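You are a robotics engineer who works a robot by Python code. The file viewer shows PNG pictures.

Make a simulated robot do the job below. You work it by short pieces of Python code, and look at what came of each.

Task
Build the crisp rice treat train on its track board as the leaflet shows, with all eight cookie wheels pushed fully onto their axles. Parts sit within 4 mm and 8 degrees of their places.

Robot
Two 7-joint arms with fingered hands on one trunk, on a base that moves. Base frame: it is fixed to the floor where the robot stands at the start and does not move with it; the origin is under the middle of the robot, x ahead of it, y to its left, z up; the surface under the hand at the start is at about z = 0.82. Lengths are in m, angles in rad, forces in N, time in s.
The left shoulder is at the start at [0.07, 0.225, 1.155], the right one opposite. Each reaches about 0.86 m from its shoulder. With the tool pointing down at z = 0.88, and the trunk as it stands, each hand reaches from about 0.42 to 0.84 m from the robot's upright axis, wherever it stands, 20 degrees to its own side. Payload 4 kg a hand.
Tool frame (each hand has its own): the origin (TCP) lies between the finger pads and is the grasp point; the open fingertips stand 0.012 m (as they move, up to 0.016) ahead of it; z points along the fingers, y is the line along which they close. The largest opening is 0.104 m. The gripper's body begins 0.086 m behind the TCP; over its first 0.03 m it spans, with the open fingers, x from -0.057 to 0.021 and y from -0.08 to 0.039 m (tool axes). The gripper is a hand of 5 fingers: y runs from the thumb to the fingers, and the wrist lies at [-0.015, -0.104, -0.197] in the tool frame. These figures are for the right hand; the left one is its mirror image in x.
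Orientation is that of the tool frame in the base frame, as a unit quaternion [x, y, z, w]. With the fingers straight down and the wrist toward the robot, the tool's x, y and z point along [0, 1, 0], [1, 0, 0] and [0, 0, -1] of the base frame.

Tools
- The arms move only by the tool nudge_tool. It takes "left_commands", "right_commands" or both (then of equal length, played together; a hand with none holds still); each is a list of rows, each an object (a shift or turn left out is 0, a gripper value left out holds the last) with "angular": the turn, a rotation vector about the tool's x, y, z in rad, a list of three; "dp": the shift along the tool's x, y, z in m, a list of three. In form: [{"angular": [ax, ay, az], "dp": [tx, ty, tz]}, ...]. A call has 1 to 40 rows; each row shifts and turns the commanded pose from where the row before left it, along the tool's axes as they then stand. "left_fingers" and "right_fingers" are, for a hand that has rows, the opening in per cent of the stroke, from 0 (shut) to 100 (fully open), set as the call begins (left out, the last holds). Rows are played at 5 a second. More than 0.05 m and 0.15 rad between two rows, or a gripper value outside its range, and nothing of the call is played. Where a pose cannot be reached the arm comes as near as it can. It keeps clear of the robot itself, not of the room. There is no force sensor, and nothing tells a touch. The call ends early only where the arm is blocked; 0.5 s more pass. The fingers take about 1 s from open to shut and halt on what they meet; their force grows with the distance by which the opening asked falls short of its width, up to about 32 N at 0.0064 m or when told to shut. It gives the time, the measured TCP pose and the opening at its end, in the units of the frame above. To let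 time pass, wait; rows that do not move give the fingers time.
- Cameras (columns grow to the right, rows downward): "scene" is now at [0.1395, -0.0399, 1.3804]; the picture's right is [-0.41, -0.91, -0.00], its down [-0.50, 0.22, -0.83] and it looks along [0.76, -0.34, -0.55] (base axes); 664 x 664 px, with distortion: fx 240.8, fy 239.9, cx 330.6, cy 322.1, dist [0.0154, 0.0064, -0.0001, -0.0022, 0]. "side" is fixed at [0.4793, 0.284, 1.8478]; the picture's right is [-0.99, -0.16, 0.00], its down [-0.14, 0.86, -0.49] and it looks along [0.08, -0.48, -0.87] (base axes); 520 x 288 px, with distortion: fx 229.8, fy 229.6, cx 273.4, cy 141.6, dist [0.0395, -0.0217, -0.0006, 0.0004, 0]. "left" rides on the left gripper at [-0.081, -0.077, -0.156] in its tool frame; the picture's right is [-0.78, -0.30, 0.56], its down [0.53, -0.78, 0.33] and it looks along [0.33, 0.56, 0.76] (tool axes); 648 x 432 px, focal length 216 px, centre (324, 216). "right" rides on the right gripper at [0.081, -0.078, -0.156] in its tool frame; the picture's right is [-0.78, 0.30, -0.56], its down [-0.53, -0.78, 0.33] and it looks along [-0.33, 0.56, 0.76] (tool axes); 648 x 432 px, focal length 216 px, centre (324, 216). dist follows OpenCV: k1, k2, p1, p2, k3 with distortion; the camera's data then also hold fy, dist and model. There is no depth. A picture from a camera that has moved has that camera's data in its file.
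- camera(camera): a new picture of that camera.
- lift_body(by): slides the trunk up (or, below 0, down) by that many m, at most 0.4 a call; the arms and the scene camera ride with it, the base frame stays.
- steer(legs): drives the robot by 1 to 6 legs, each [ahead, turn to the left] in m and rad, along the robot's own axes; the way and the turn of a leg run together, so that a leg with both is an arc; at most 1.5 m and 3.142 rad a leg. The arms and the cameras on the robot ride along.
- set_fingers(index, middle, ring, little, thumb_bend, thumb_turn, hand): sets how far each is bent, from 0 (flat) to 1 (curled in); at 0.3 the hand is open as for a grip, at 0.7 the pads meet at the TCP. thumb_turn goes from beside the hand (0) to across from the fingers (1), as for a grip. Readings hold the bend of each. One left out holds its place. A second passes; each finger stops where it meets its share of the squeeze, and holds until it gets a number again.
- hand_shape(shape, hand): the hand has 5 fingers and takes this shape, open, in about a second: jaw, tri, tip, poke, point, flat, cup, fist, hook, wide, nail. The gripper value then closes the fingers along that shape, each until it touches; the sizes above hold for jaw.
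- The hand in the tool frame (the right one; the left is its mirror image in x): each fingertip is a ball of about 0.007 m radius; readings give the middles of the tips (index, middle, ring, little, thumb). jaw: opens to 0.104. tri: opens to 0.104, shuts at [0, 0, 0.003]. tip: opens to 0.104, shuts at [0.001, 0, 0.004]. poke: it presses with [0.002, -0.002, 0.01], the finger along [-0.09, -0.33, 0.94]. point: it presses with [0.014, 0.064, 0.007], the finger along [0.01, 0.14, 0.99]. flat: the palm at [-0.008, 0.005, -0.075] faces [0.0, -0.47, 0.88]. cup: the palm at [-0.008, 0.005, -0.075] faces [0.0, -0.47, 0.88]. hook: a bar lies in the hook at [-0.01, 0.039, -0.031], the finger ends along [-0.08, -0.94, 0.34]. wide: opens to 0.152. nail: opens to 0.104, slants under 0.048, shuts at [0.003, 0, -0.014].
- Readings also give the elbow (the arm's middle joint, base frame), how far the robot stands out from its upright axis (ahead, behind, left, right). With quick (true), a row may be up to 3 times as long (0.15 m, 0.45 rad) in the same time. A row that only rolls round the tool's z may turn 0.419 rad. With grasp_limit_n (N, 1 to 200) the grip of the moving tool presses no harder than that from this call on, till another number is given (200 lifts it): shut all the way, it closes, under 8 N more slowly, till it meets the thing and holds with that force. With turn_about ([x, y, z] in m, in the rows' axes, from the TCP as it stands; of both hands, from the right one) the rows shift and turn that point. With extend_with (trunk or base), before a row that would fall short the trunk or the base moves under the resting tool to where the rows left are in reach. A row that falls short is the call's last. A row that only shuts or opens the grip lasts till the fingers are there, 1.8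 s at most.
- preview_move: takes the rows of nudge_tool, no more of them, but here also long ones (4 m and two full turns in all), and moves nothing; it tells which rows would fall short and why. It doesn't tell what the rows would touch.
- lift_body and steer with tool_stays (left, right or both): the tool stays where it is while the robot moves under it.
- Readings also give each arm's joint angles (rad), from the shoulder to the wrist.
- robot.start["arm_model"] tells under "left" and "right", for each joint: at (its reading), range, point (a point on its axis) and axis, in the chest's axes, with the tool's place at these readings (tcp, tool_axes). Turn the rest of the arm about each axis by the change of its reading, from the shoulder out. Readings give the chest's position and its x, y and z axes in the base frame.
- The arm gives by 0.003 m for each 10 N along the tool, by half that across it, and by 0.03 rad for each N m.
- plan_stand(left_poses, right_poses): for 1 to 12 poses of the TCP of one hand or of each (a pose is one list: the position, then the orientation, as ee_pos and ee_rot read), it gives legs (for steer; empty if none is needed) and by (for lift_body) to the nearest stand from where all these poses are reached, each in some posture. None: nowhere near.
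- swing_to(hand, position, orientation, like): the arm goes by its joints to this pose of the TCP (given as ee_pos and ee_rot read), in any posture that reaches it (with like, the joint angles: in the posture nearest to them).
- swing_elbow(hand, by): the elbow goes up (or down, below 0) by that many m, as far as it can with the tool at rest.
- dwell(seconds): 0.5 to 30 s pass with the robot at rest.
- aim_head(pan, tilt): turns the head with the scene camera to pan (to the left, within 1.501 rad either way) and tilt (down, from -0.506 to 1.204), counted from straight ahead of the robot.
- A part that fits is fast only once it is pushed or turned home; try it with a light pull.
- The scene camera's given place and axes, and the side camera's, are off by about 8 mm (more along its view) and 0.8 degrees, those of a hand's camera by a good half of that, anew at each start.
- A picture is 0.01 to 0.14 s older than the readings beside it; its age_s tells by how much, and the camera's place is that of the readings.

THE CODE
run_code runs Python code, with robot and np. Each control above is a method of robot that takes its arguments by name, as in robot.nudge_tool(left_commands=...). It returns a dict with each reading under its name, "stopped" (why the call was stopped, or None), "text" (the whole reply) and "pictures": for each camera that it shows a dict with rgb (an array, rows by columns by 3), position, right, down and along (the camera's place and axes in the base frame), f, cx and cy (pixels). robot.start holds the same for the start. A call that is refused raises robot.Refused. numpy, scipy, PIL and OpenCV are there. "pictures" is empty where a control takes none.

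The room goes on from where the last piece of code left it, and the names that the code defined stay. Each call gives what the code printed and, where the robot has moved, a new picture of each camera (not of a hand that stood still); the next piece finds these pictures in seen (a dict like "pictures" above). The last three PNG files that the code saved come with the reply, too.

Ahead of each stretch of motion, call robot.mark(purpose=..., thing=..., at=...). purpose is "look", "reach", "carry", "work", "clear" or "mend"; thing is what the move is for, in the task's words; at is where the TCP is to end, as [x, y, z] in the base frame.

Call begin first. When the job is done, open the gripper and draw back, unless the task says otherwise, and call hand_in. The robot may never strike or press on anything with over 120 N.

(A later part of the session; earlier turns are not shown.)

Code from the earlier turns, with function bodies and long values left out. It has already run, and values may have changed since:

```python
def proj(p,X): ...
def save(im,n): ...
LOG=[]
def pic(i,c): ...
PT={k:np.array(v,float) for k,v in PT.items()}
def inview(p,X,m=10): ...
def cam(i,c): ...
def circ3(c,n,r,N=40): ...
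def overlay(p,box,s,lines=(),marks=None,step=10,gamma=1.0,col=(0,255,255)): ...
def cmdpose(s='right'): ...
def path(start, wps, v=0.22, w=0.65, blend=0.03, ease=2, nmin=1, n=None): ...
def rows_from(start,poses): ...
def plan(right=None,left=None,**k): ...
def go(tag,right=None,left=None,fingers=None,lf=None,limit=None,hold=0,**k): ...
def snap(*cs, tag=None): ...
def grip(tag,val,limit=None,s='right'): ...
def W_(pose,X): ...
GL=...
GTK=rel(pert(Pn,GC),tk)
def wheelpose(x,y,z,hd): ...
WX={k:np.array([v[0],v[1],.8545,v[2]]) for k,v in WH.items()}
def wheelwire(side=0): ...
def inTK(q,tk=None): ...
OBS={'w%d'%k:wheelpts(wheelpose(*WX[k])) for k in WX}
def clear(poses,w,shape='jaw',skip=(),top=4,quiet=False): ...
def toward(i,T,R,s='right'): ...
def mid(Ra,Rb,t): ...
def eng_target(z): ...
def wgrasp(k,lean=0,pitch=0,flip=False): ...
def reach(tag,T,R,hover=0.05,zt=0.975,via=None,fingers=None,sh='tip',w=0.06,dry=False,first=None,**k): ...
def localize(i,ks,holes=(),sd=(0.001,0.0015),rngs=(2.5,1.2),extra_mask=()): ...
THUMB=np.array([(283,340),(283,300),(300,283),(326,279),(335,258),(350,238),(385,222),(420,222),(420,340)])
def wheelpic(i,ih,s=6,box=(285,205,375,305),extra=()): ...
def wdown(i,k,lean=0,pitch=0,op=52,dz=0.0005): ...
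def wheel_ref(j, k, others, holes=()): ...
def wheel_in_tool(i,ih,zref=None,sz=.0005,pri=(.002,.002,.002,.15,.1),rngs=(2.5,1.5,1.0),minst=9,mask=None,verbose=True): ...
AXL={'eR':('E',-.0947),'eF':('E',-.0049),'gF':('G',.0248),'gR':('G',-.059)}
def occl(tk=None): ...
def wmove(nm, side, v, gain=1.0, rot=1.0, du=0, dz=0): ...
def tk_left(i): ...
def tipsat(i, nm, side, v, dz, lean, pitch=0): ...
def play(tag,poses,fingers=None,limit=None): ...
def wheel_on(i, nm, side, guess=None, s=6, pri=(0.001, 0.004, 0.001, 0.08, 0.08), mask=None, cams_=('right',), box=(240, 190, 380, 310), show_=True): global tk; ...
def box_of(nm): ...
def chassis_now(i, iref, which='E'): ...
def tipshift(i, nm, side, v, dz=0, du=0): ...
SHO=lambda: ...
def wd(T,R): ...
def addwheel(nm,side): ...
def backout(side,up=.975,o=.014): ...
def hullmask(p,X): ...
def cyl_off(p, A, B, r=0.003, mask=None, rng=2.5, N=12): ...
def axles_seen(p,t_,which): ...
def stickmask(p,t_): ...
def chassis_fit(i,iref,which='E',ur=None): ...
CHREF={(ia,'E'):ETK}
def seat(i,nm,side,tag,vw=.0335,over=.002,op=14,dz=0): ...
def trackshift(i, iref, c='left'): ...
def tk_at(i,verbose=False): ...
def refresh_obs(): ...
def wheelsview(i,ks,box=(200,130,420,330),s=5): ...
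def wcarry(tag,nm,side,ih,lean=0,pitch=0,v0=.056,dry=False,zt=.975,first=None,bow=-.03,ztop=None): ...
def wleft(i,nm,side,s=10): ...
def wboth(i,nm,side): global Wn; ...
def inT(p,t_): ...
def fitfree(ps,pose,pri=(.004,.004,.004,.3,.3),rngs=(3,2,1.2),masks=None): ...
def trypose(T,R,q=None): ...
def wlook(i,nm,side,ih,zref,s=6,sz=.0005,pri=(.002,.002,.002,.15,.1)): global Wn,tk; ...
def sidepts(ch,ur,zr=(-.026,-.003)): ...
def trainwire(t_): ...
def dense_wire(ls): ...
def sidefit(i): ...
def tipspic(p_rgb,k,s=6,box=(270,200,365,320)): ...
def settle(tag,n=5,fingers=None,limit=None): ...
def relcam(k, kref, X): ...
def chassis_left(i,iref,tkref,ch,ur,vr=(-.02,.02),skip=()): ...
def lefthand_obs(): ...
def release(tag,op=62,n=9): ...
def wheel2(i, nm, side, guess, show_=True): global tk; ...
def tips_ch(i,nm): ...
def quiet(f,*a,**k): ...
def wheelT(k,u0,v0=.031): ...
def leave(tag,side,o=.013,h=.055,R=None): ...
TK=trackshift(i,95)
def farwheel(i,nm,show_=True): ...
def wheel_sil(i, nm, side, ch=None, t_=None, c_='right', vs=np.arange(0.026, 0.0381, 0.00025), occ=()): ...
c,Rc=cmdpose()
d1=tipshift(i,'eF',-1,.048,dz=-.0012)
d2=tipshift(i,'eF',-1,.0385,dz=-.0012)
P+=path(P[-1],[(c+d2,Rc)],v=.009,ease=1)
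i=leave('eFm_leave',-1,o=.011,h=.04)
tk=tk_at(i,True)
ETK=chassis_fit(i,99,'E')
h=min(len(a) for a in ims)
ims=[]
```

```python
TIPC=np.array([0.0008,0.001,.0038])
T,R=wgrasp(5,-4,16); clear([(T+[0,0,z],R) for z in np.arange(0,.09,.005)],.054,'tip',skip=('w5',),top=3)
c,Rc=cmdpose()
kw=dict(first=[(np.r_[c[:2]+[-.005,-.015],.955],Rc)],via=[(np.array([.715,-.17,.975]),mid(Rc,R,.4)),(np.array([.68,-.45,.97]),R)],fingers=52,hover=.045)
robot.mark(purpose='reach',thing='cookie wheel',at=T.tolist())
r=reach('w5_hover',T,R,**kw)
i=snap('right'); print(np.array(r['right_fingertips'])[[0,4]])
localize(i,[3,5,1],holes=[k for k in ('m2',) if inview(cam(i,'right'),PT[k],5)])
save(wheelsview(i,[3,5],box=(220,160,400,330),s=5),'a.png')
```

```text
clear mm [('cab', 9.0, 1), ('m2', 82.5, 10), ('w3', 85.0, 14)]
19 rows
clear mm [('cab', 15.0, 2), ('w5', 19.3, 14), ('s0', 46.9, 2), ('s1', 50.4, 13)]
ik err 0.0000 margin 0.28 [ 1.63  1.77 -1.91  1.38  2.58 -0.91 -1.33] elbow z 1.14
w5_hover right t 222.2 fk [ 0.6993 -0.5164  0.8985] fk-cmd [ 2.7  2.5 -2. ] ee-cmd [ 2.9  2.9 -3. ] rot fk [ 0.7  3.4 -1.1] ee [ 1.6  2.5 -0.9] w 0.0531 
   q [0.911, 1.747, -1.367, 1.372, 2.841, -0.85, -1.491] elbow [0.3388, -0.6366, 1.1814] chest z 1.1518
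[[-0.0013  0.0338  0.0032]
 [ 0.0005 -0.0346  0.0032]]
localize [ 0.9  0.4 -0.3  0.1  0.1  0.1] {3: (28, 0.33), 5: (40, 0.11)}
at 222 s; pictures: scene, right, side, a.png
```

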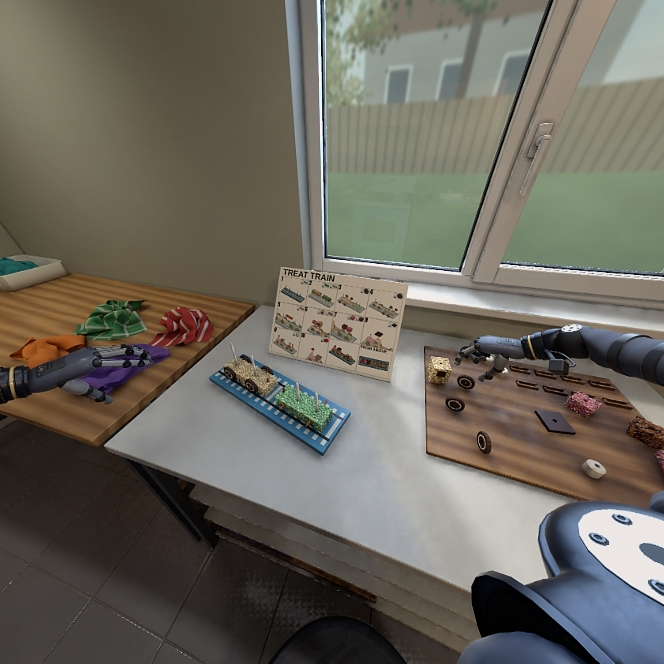

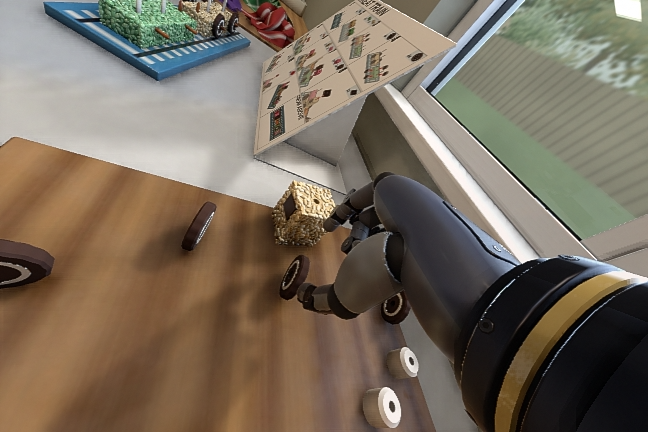

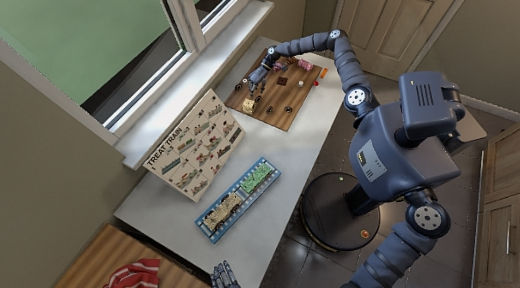

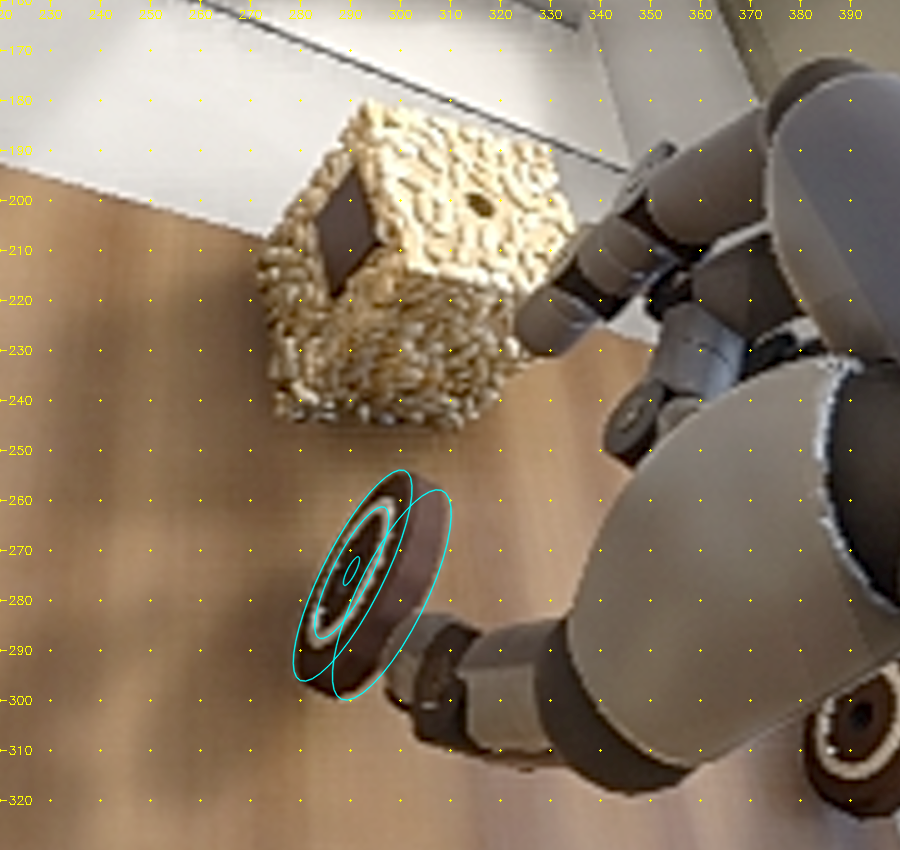

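```python
i5h=i; TIPC=np.array([0.0008,0.0004,.0038])
Tg,Rg=wgrasp(5,-4,16); pl=plan([toward(i,Tg+[0,0,.028],Rg),toward(i,Tg,Rg)],v=.055,blend=.004)['right']
txt=robot.preview_move(right_commands=rows_from(cmdpose(),pl))['text']; print(txt[:200])
assert 'every row' in txt
j,ih=wdown(i,5,-4,16,op=None,dz=0)
ZR=wheel_ref(j,5,[3,1],holes=[k for k in ('m2',) if inview(cam(j,'right'),PT[k],5)]); save(wheelpic(j,ih,box=(270,190,380,310)),'a.png')
```

```text
every row is in reach
right fingertips at the last pose, as now bent (base frame): [[0.716, -0.494, 0.861], [0.693, -0.541, 0.899], [0.703, -0.556, 0.905], [0.711, -0.564, 0.91], [0.674, -0.546, 0.843
w5_down right t 223.6 fk [ 0.6944 -0.5194  0.857 ] fk-cmd [ 2.1  1.7 -0.2] ee-cmd [ 1.5  0.5 -0.9] rot fk [ 3.7  4.5 -4.4] ee [ 3.7  3.8 -6.1] w 0.0531 
   q [1.189, 1.703, -1.71, 1.333, 2.882, -0.824, -1.59] elbow [0.3448, -0.6365, 1.1588] chest z 1.1518
[[-0.0013  0.0338  0.0032]
 [-0.0094 -0.0038 -0.0471]
 [ 0.0005 -0.0346  0.0032]]
wheel in tool mm [0.1 2.8 5.5] axle dir [ 0.998 -0.006  0.07 ] n 64 mad 0.12 sd [0.6 0.3 0.7 3.5 4.3]
localize [-0.2  1.4 -0.5 -0.3 -0.4  0. ] {3: (32, 0.39), 5: (48, 0.16)}
static [0.3 2.4 5. ]
at 224 s; pictures: scene, right, side, a.png
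```

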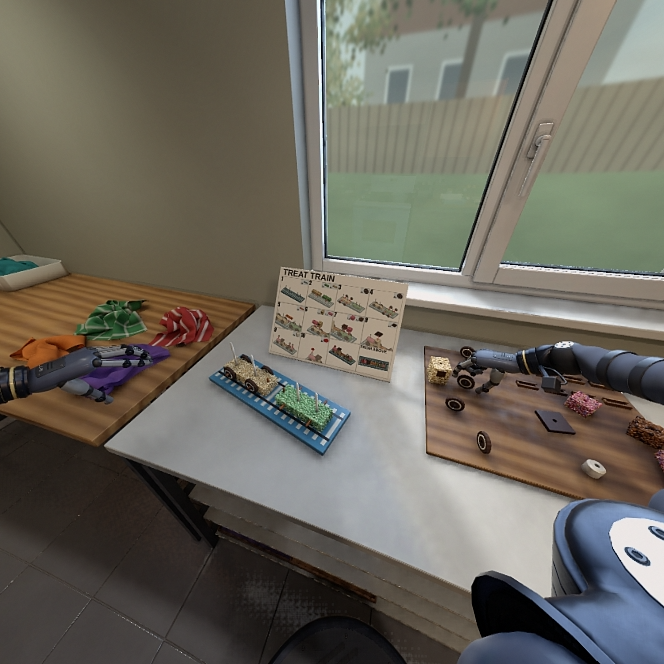

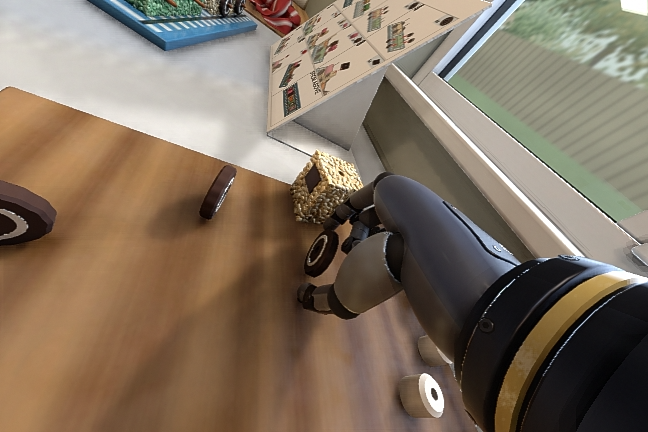

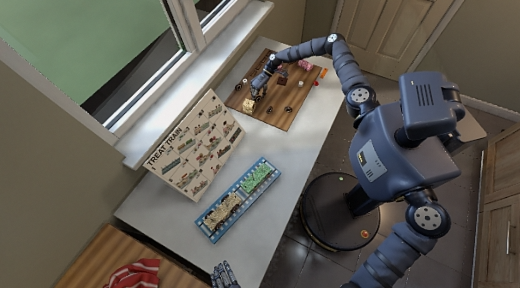

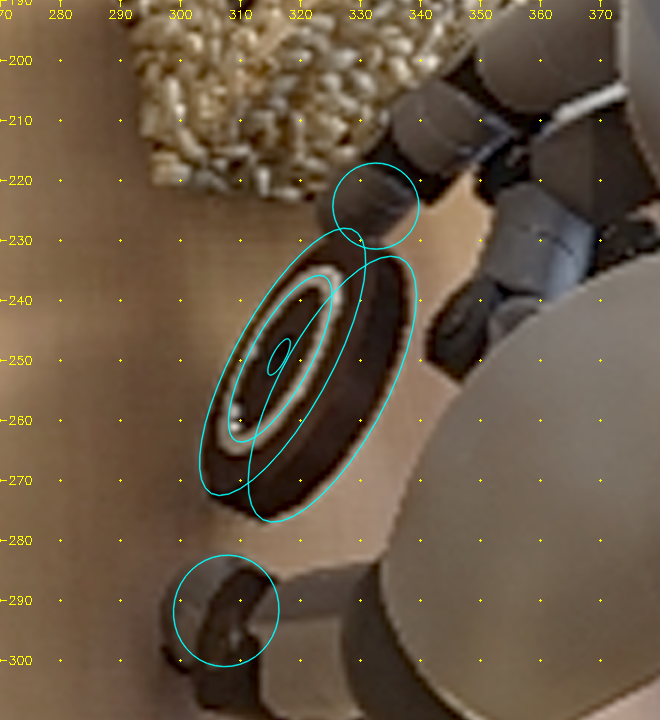

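```python
r=grip('w5_close',0,14); j=snap('right')
ih=wheel_in_tool(j,ih,ZR,sz=.001); save(wheelpic(j,ih),'a.png')
OBS.pop('w5',None); c,Rc=cmdpose()
F5=[(c+[-.003,-.004,.04],Rc)]
wcarry('w5_carry','gF',-1,ih,-4,0,dry=True,bow=-.01,zt=.965,ztop=.945,first=F5)
```

```text
w5_close right t 225.1 fk [ 0.6944 -0.5193  0.8561] fk-cmd [ 2.2  1.6 -1.1] ee-cmd [ 1.7  0.6 -1. ] rot fk [ 1.2  4.8 -4.2] ee [ 3.7  3.5 -4.2] w 0.0382 
   q [1.19, 1.702, -1.712, 1.333, 2.88, -0.822, -1.59] elbow [0.3426, -0.6385, 1.1583] chest z 1.1518
   tips [[0.0016, 0.0253, 0.0041], [-0.0095, -0.0041, -0.0528], [-0.0238, -0.0084, -0.061], [-0.0359, -0.0076, -0.0664], [0.0008, -0.0279, 0.0032]] [0.56, 0.97, 0.99, 1.0, 0.55, 1.0]
wheel in tool mm [0.3 0.1 5.4] axle dir [ 0.998 -0.024  0.052] n 64 mad 0.09 sd [0.6 0.3 0.6 6.2 5.9]
17 rows
clear mm [('board', 17.8, 14), ('wagon', 18.1, 14), ('cab', 20.2, 2), ('s2', 37.5, 12), ('engine', 45.4, 1), ('table', 47.5, 2)]
ik err 0.0000 margin 0.08 [ 1.17  0.83 -1.3   1.7   1.13 -0.95  0.37] elbow z 1.06
held clear mm [('board', 3.2), ('wagon', 8.8), ('cab', 20.6), ('s2', 49.1)]
not played
every row is in reach
right fingertips at the last pose, as now bent (base frame): [[0.699, -0.037, 0.859], [0.692, -0.068, 0.915], [0.703, -0.08, 0.923], [0.713, -0.087, 0.927], [0.669, -0.08, 0.86]]
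at 225 s; pictures: scene, right, side, a.png
```

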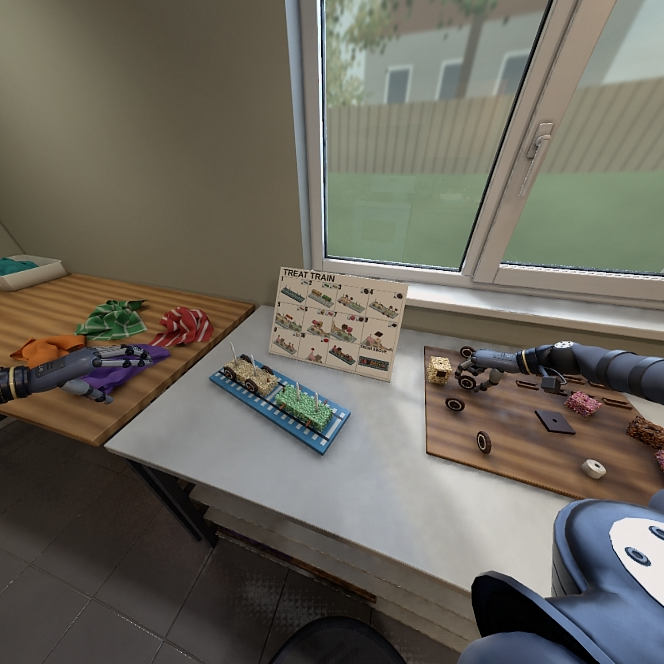

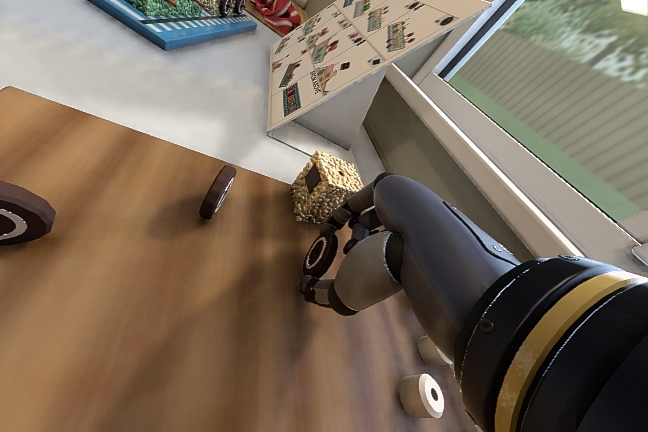

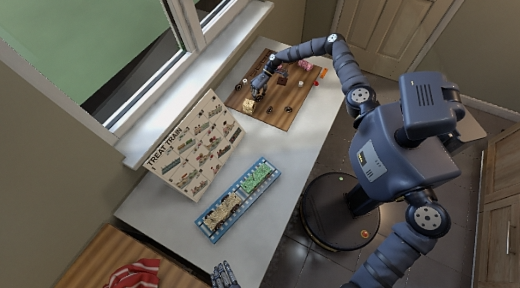

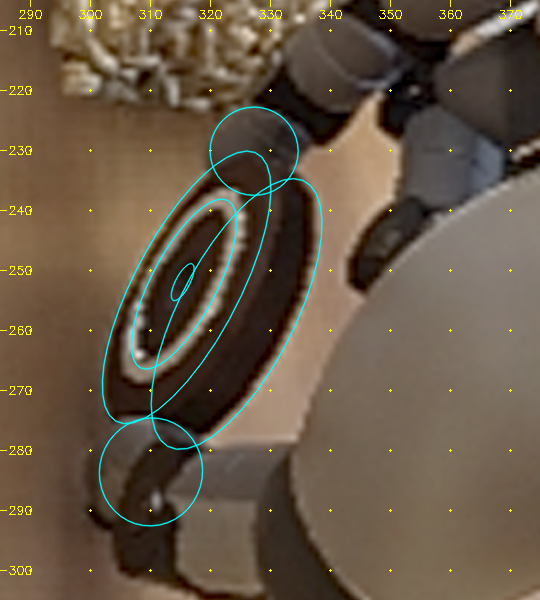

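```python
GTK=(np.r_[GTK[0][:2],.0301],GTK[1])
r=wcarry('w5_carry','gF',-1,ih,-4,0,bow=-.01,zt=.965,ztop=.945,first=F5)
i=snap('right','left'); ih=wlook(i,'gF',-1,ih,ZR,sz=.001); axles_seen(cam(i,'right'),tk,'G')
p=cam(i,'right'); ch=inTK(GTK,tk)
wire=[W_(ch,l) for l in GL[:6]]+[W_(ch,circ3([AXL[n][1],s_*v_,-.0052],[0,1,0],r_)) for n in('gF','gR') for s_ in(1,-1) for v_,r_ in((.027,.003),(.037,.003),(.0427,.001))]+[W_(ch,circ3([u,0,0],[0,0,1],.004)) for u in(0,-.058)]+[W_(ch,circ3([.05,0,z],[0,0,1],.003)) for z in(0,.011)]
save(overlay(p,(130,170,360,432),4.5,wire,gamma=.7),'b.png')
```

```text
17 rows
clear mm [('wagon', 18.0, 2), ('board', 18.4, 14), ('cab', 20.2, 2), ('s2', 37.5, 12), ('engine', 45.6, 1), ('table', 47.9, 2)]
ik err 0.0000 margin 0.08 [ 1.17  0.83 -1.3   1.7   1.13 -0.95  0.37] elbow z 1.06
held clear mm [('board', 3.8), ('wagon', 8.8), ('cab', 20.6), ('s2', 49.1)]
w5_carry right t 229.0 fk [ 0.6855 -0.0567  0.8658] fk-cmd [1.9 2.9 0.8] ee-cmd [1.2 2.4 0.8] rot fk [3.6 1.9 1.5] ee [5.3 2.  1.5] w 0.0382 
   q [1.213, 0.824, -1.358, 1.689, 1.152, -0.916, 0.38] elbow [0.5308, -0.4472, 1.0717] chest z 1.1538
wheel in tool mm [ 1.3 -0.4  4.6] axle dir [0.999 0.009 0.045] n 64 mad 0.08 sd [0.5 0.3 0.6 6.1 5.7]
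track 105 right n 95 mad 0.06 d mm/mrad [ 0.4  0.2  0.2  0.6 -1.1  0.6] bias [ 0.1   0.07 -0.37] sd [0.1 0.1 0.1 2.1 1.5 0.5]
wheel vs axle mm: along track 1.5  v -55.6  height 2.0  tilt deg yaw 1.9 roll 0.6
  axle gF 1 offset 0.30 mm along [ 0.91 -0.01  0.42] r 2.7 score 132
  axle gF -1 offset -0.25 mm along [-0.91  0.01 -0.42] r 2.7 score 137
  axle gR 1 offset 0.14 mm along [ 1.   -0.01 -0.05] r 2.7 score 126
  axle gR -1 offset -0.10 mm along [-1.    0.01  0.05] r 2.7 score 141
at 229 s; pictures: scene, right, side, a.png, b.png
```

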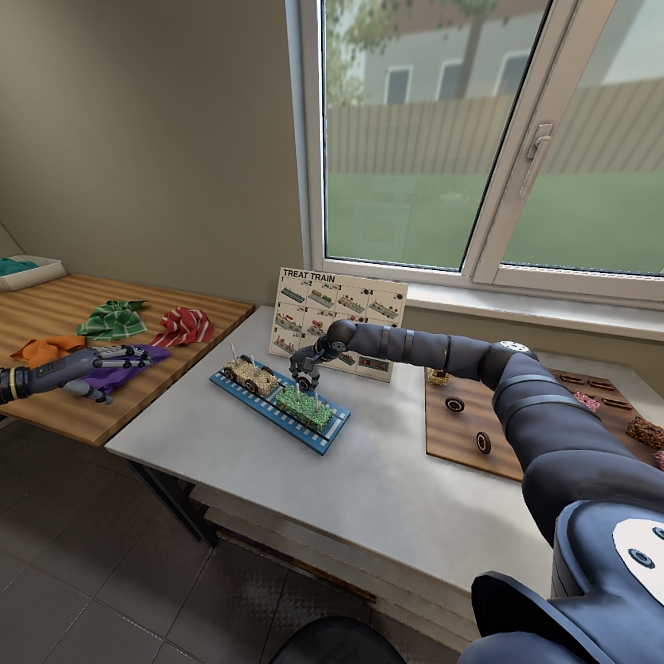

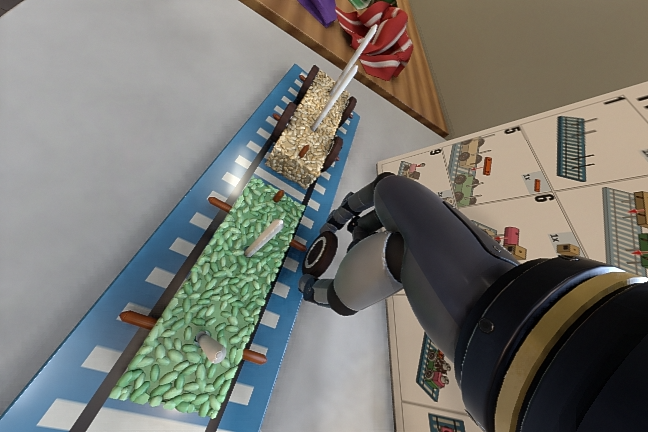

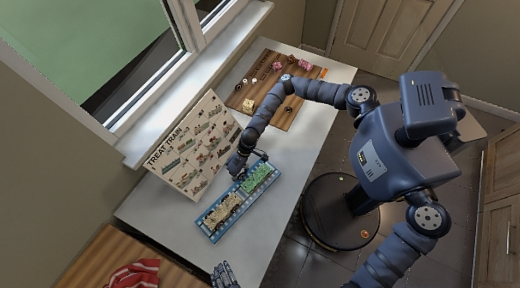

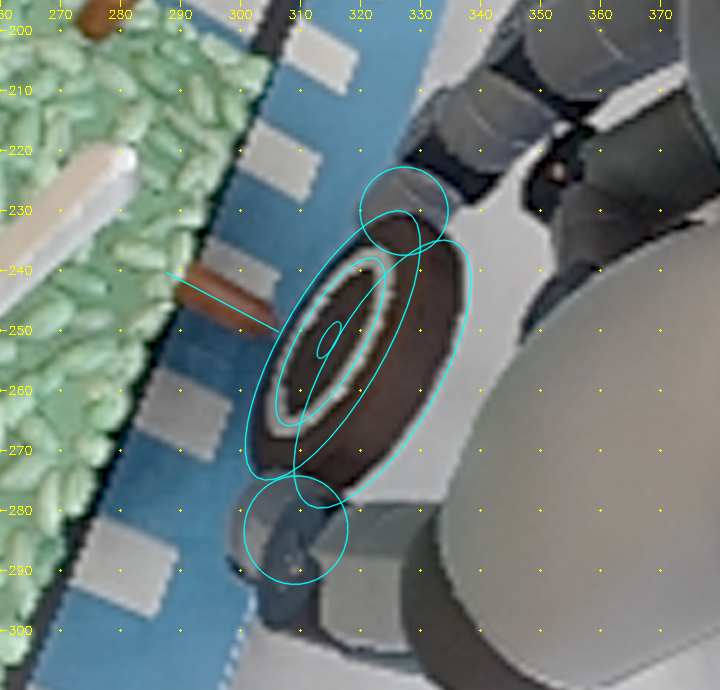

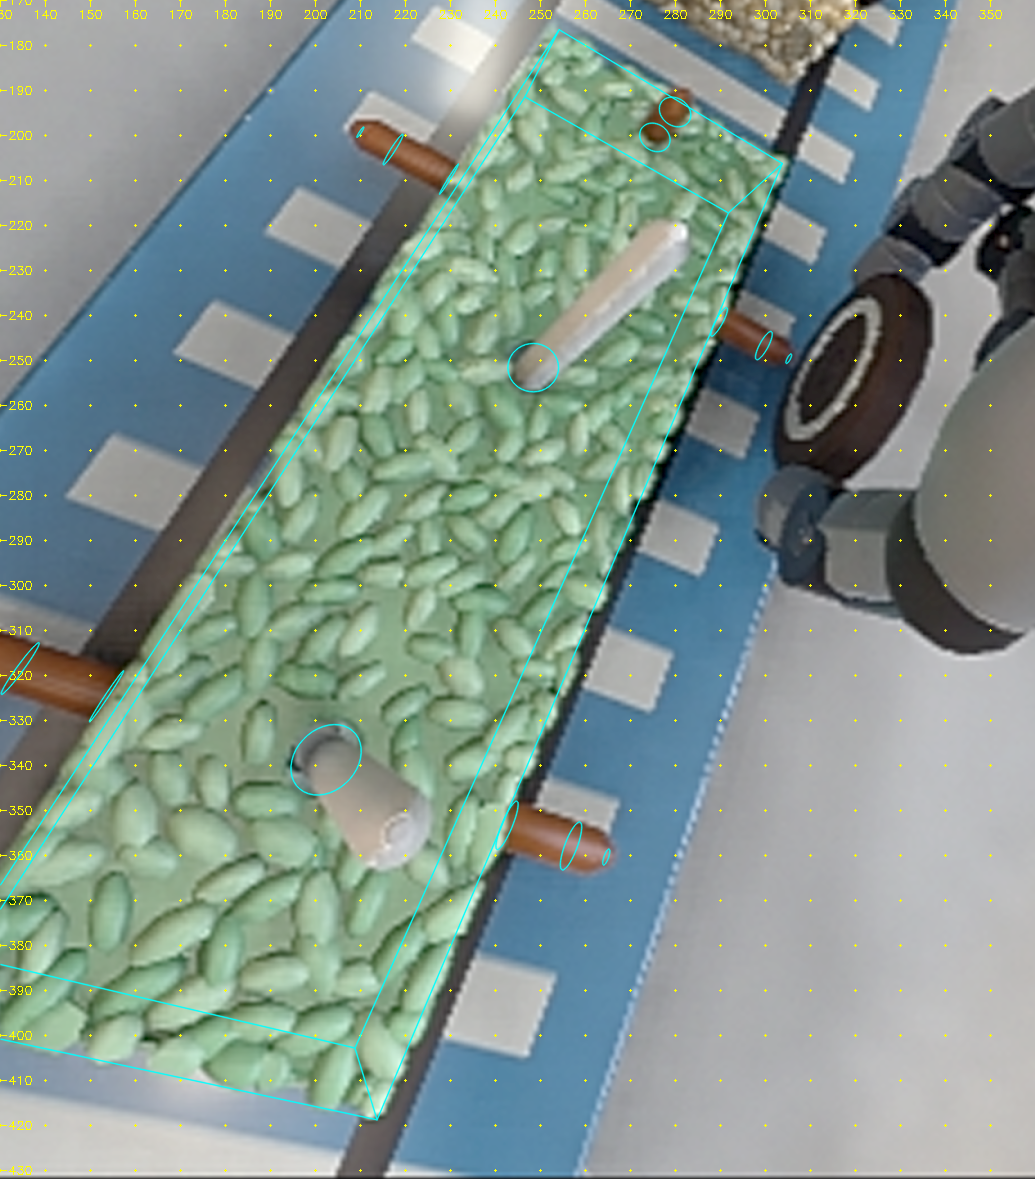

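```python
CHREF[(105,'G')]=GTK
T,R=wmove('gF',-1,.0495,du=.0001,dz=-.0003,rot=.7)
r=go('w5_align',right=[(T,R)],v=0.025,nmin=2)
i=snap('right','left'); ih=wlook(i,'gF',-1,ih,ZR,sz=.001)
```

```text
w5_align right t 229.8 fk [ 0.6792 -0.055   0.8625] fk-cmd [ 1.5  2.5 -0.1] ee-cmd [ 1.2  2.  -0.3] rot fk [0.5 2.2 0.3] ee [ 1.4  1.7 -0.3] w 0.0382 
   q [1.208, 0.822, -1.363, 1.703, 1.143, -0.916, 0.374] elbow [0.5318, -0.4457, 1.0718] chest z 1.1537
wheel in tool mm [ 1.6 -0.7  4.2] axle dir [0.999 0.008 0.046] n 60 mad 0.08 sd [0.5 0.3 0.6 6.1 5.9]
track 106 right n 91 mad 0.06 d mm/mrad [ 0.6  1.   0.2  0.2 -1.7  1.7] bias [ 0.08  0.07 -0.38] sd [0.1 0.1 0.1 2.3 1.4 0.5]
wheel vs axle mm: along track -1.1  v -50.0  height -0.8  tilt deg yaw 0.6 roll 0.1
at 230 s; pictures: scene, right, side, a.png
```

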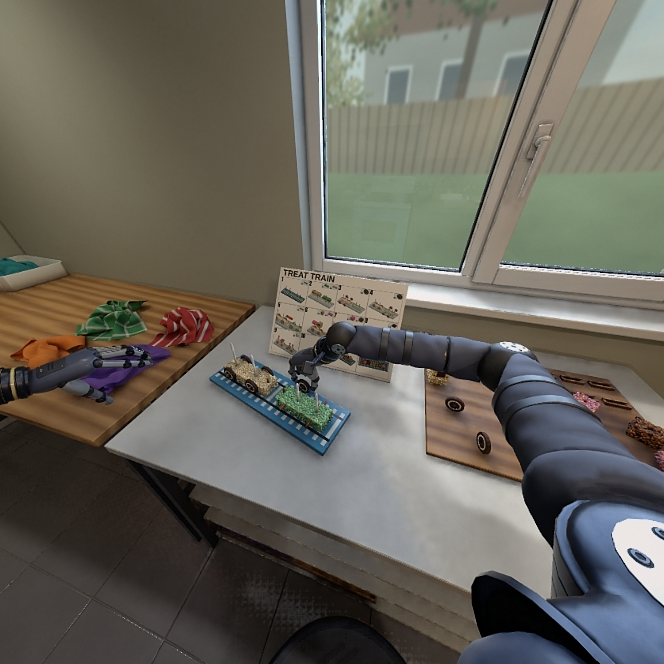

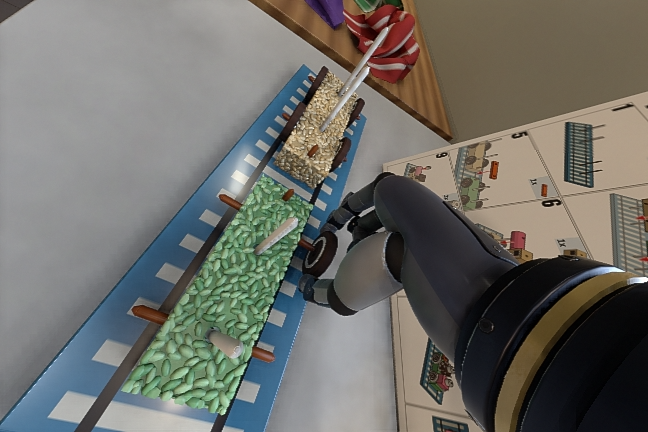

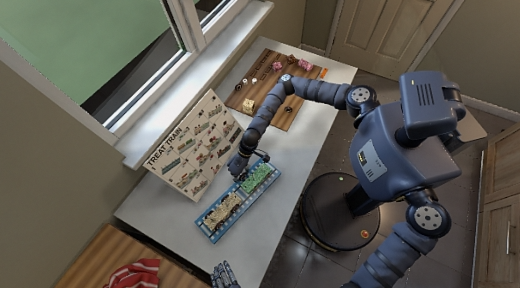

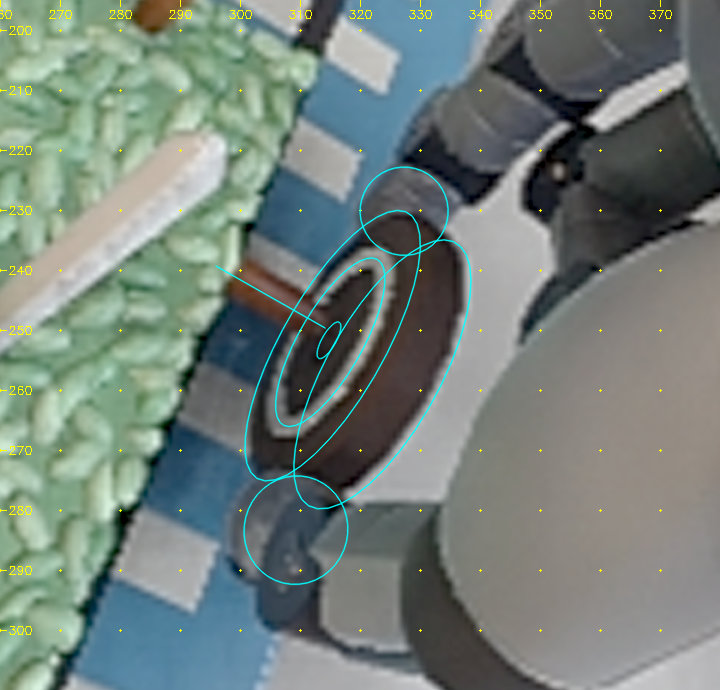

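```python
T1,R=wmove('gF',-1,.0475,du=0,dz=.0001,rot=.5); T,R=wmove('gF',-1,.031,du=0,dz=.0001,rot=.5)
robot.mark(purpose='work',thing='cookie wheel (push onto axle)',at=T.tolist())
r=go('w5_on',right=[(T1,R),(T,R)],v=0.018,nmin=2,blend=.0005,ease=1)
i=snap('right','left'); tk_at(i); GTK=chassis_fit(i,105,'G'); ih=wlook(i,'gF',-1,ih,ZR,sz=.001); trackshift(i,98); print(tips_ch(i,'gF'))
```

```text
w5_on right t 231.4 fk [ 0.6644 -0.0434  0.863 ] fk-cmd [ 1.8  2.5 -0.5] ee-cmd [ 2.3  1.7 -1.3] rot fk [ 0.5  1.6 -3.3] ee [ 1.7  2.1 -3.9] w 0.0366 
   q [1.204, 0.803, -1.365, 1.742, 1.096, -0.937, 0.438] elbow [0.5311, -0.4404, 1.0718] chest z 1.1537
ncc 0.91 n 2637 G now [-0.0897  0.0006  0.0301] ypr [-0.1   0.05 -0.05]
wheel in tool mm [0.4 0.  4.1] axle dir [ 0.996 -0.033  0.079] n 17 mad 0.07 sd [ 0.9  1.   0.8 48.8 47.5]
track 107 right n 97 mad 0.05 d mm/mrad [ 0.6  1.1  0.3  0.3 -1.7  3. ] bias [ 0.11  0.05 -0.34] sd [0.1 0.1 0.1 2.5 0.9 0.5]
wheel vs axle mm: along track 0.9  v -33.1  height -0.2  tilt deg yaw -1.3 roll -1.9
board du 0.0 dv 0.1 mm yaw 0.03 deg ncc 0.98
[[ 0.051  -0.0321 -0.0054]
 [-0.0026 -0.0328 -0.0044]]
at 232 s; pictures: scene, right, side, a.png
```

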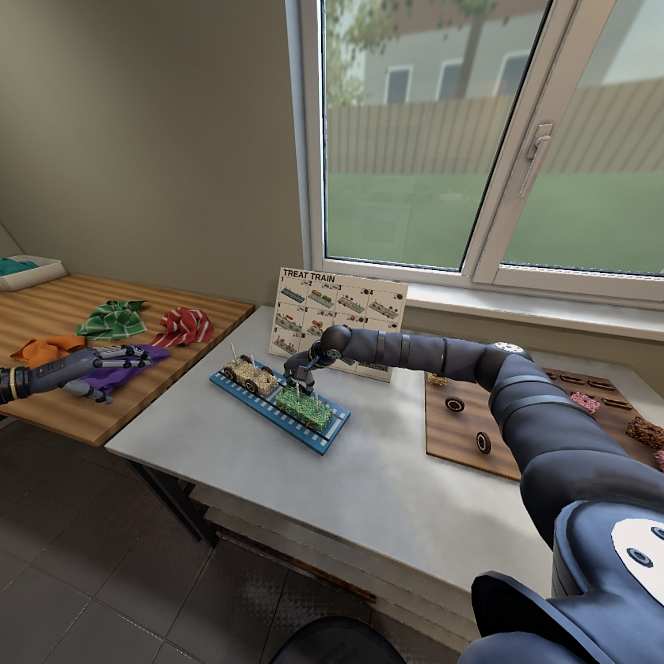

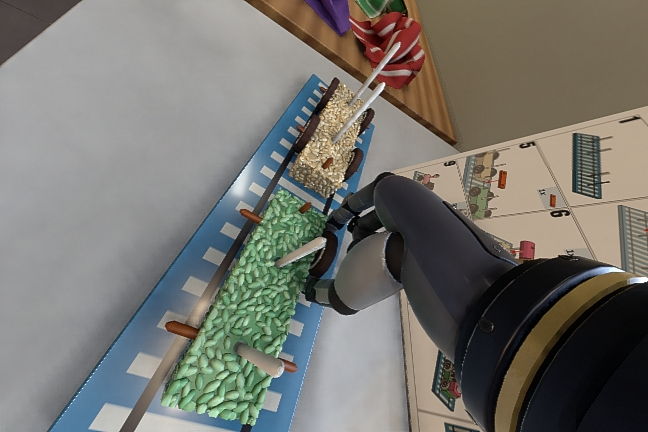

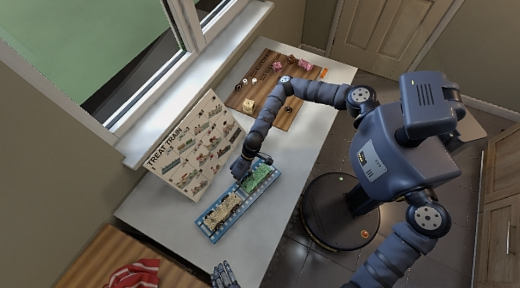

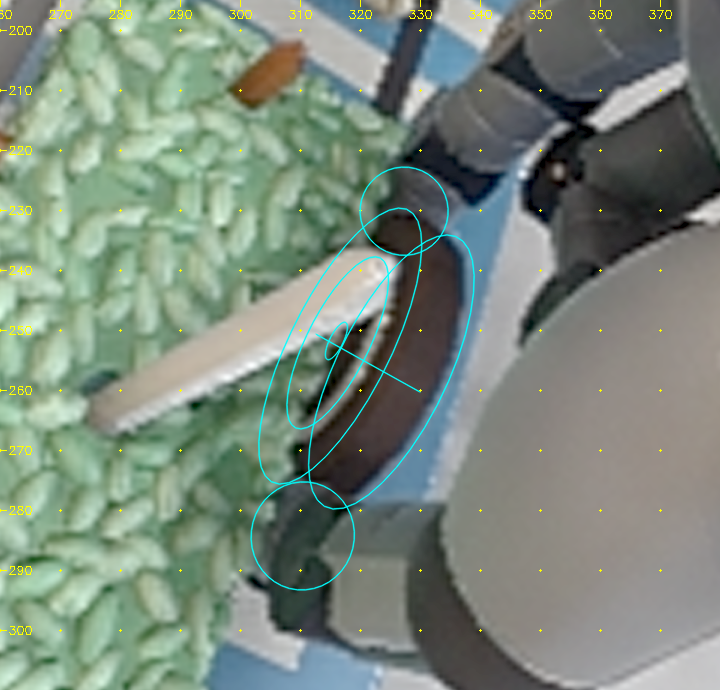

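```python
i=release('w5'); tk=tk_at(i); GTK=chassis_fit(i,105,'G')
v,im=wheel_sil(i,'gF',-1,occ=stickmask(cam(i,'right'),tk)); save(im,'b.png'); print(tips_ch(i,'gF'))
```

```text
w5_open t 234.3 w 0.0666 tips [[0.0001, 0.0391, 0.0039], [0.0002, -0.0404, 0.0027]] [0.45, 0.93, 0.95, 0.96, 0.44, 1.0]
ncc 0.92 n 2642 G now [-0.0897  0.0006  0.0301] ypr [-0.11  0.05 -0.05]
108 gF -1 v 33.2
[[ 0.0648 -0.0338 -0.0053]
 [-0.0147 -0.033  -0.004 ]]
at 236 s; pictures: scene, right, side, a.png, b.png
```

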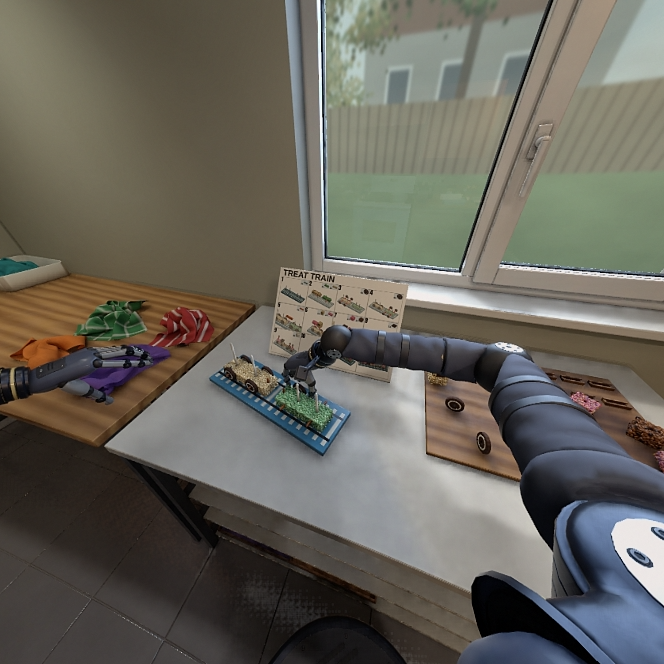

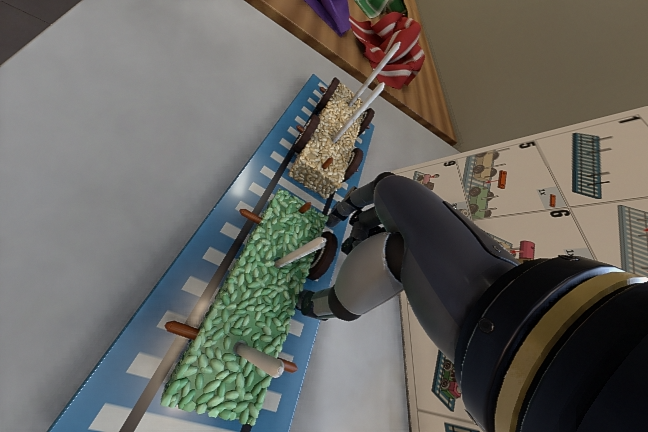

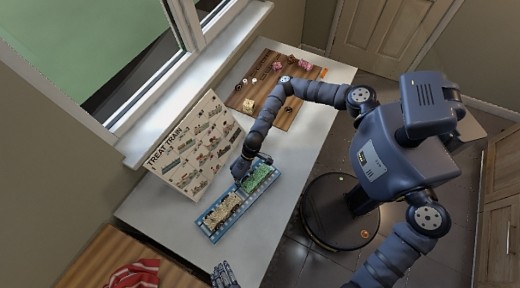

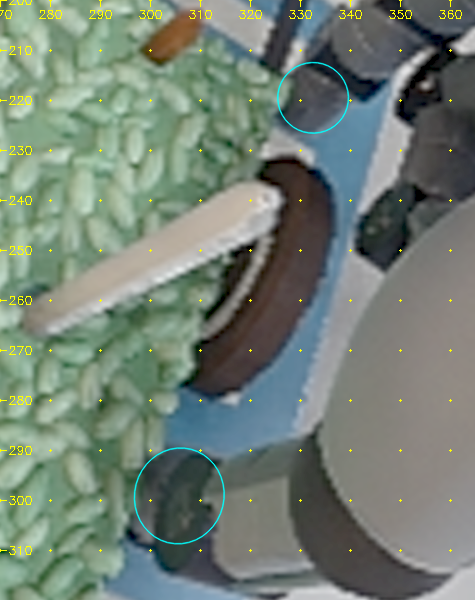

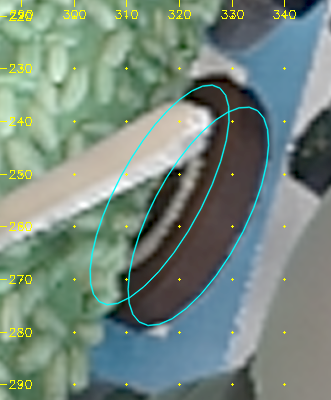

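```python
def out_close(i,nm,side,tag,vout):
    d1=tipshift(i,nm,side,vout,dz=-.001); c,Rc=cmdpose()
    robot.mark(purpose='work',thing='cookie wheel (press home)',at=(c+tipshift(i,nm,side,.042)).tolist())
    go(tag+'_out',right=[(c+d1,Rc)],v=0.04,nmin=2)
    r=settle(tag+'_tips',9,fingers=14)
    if abs(r['right_fingertips'][0][1]-r['right_fingertips'][4][1]-.030)>.004: r=settle(tag+'_wait',4)
    i=snap('right','left'); save(tipspic(pic(i,'right')['rgb'],i,s=5),'a.png'); return i
i=out_close(i,'gF',-1,'w5',.054); tk=tk_at(i); GTK=chassis_fit(i,105,'G')
v,im=wheel_sil(i,'gF',-1,occ=stickmask(cam(i,'right'),tk)); save(im,'b.png'); print(tips_ch(i,'gF'))
```

```text
w5_out right t 237.2 fk [ 0.682  -0.0568  0.8631] fk-cmd [2.8 1.6 0.4] ee-cmd [3.  1.6 0.1] rot fk [ 0.7  2.  -3.7] ee [-0.2  2.6 -2. ] w 0.0665 
   q [1.227, 0.826, -1.384, 1.696, 1.159, -0.904, 0.367] elbow [0.5324, -0.4483, 1.0761] chest z 1.1532
w5_tips t 240.3 w 0.0156 tips [[0.0005, 0.014, 0.0044], [-0.0003, -0.0163, 0.0027]] [0.64, 0.93, 0.95, 0.96, 0.64, 1.0]
ncc 0.93 n 2907 G now [-0.0896  0.0008  0.0301] ypr [-0.14  0.05 -0.05]
110 gF -1 v 33.8
[[ 0.0385 -0.0545 -0.0066]
 [ 0.0082 -0.0551 -0.005 ]]
at 240 s; pictures: scene, right, side, a.png, b.png
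```

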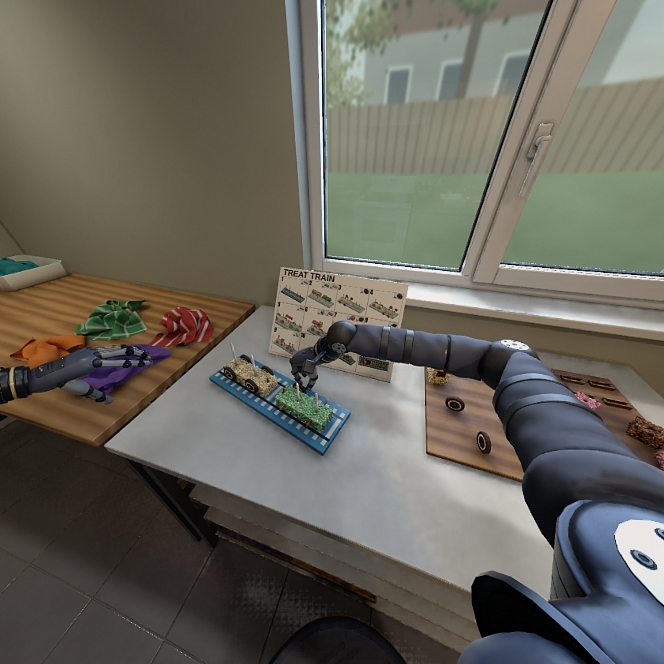

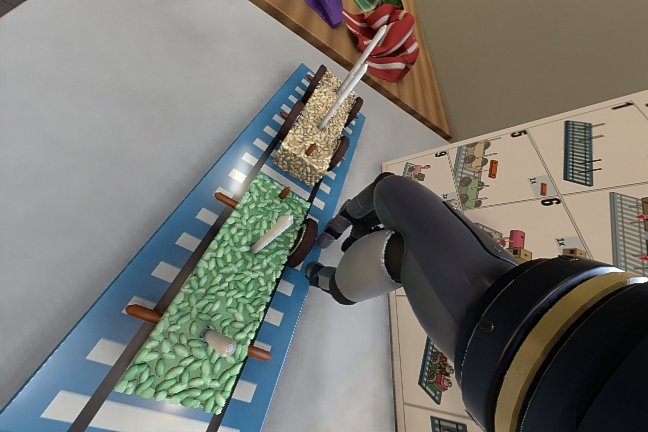

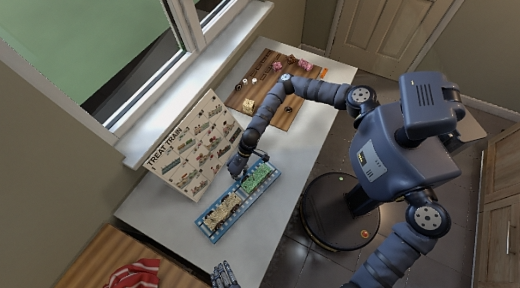

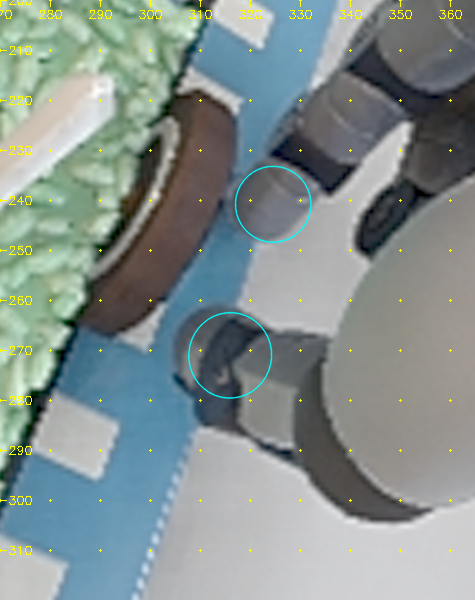

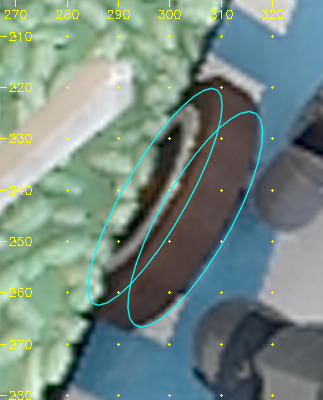

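```python
def press(i,nm,side,tag,vc):
    c,Rc=cmdpose(); d1=tipshift(i,nm,side,vc+.0075,dz=-.001); d2=tipshift(i,nm,side,vc,dz=-.001)
    P=path((c,Rc),[(c+d1,Rc)],v=.02,ease=1,nmin=2); P+=path(P[-1],[(c+d2,Rc)],v=.009,ease=0); play(tag+'_seat',P); return snap('right','left')
i=press(i,'gF',-1,'w5',.0398); tk=tk_at(i); GTK=chassis_fit(i,105,'G'); trackshift(i,98)
v,im=wheel_sil(i,'gF',-1,occ=stickmask(cam(i,'right'),tk)); print(tips_ch(i,'gF')); wheel_on(i,'gF',-1,guess=.030,pri=(.001,.004,.0005,.02,.02),mask=[THUMB]+stickmask(cam(i,'right'),tk))
```

```text
w5_seat right t 242.4 fk [ 0.6698 -0.0486  0.8633] fk-cmd [2.8 1.6 0.6] ee-cmd [ 3.   1.8 -0.9] rot fk [-0.1  2.3 -4.4] ee [ 1.7  2.1 -3.8] w 0.0138 
   q [1.222, 0.813, -1.384, 1.73, 1.119, -0.922, 0.422] elbow [0.5324, -0.4424, 1.073] chest z 1.1533
ncc 0.93 n 2794 G now [-0.09    0.0007  0.0301] ypr [ 1.73  0.05 -0.05]
board du 0.1 dv 0.2 mm yaw 0.03 deg ncc 0.97
111 gF -1 v 32.5
[[ 0.0387 -0.0422 -0.0059]
 [ 0.0091 -0.0418 -0.0049]]
ON gF -1 du -0.0 v -29.7 dz -0.5 roll -0.0 yaw 0.0 n [6] sd [ 1.   0.4  0.5 19.8 19.3] track d [-0.5  0.3  0.9]
at 242 s; pictures: scene, right, side, a.png
```

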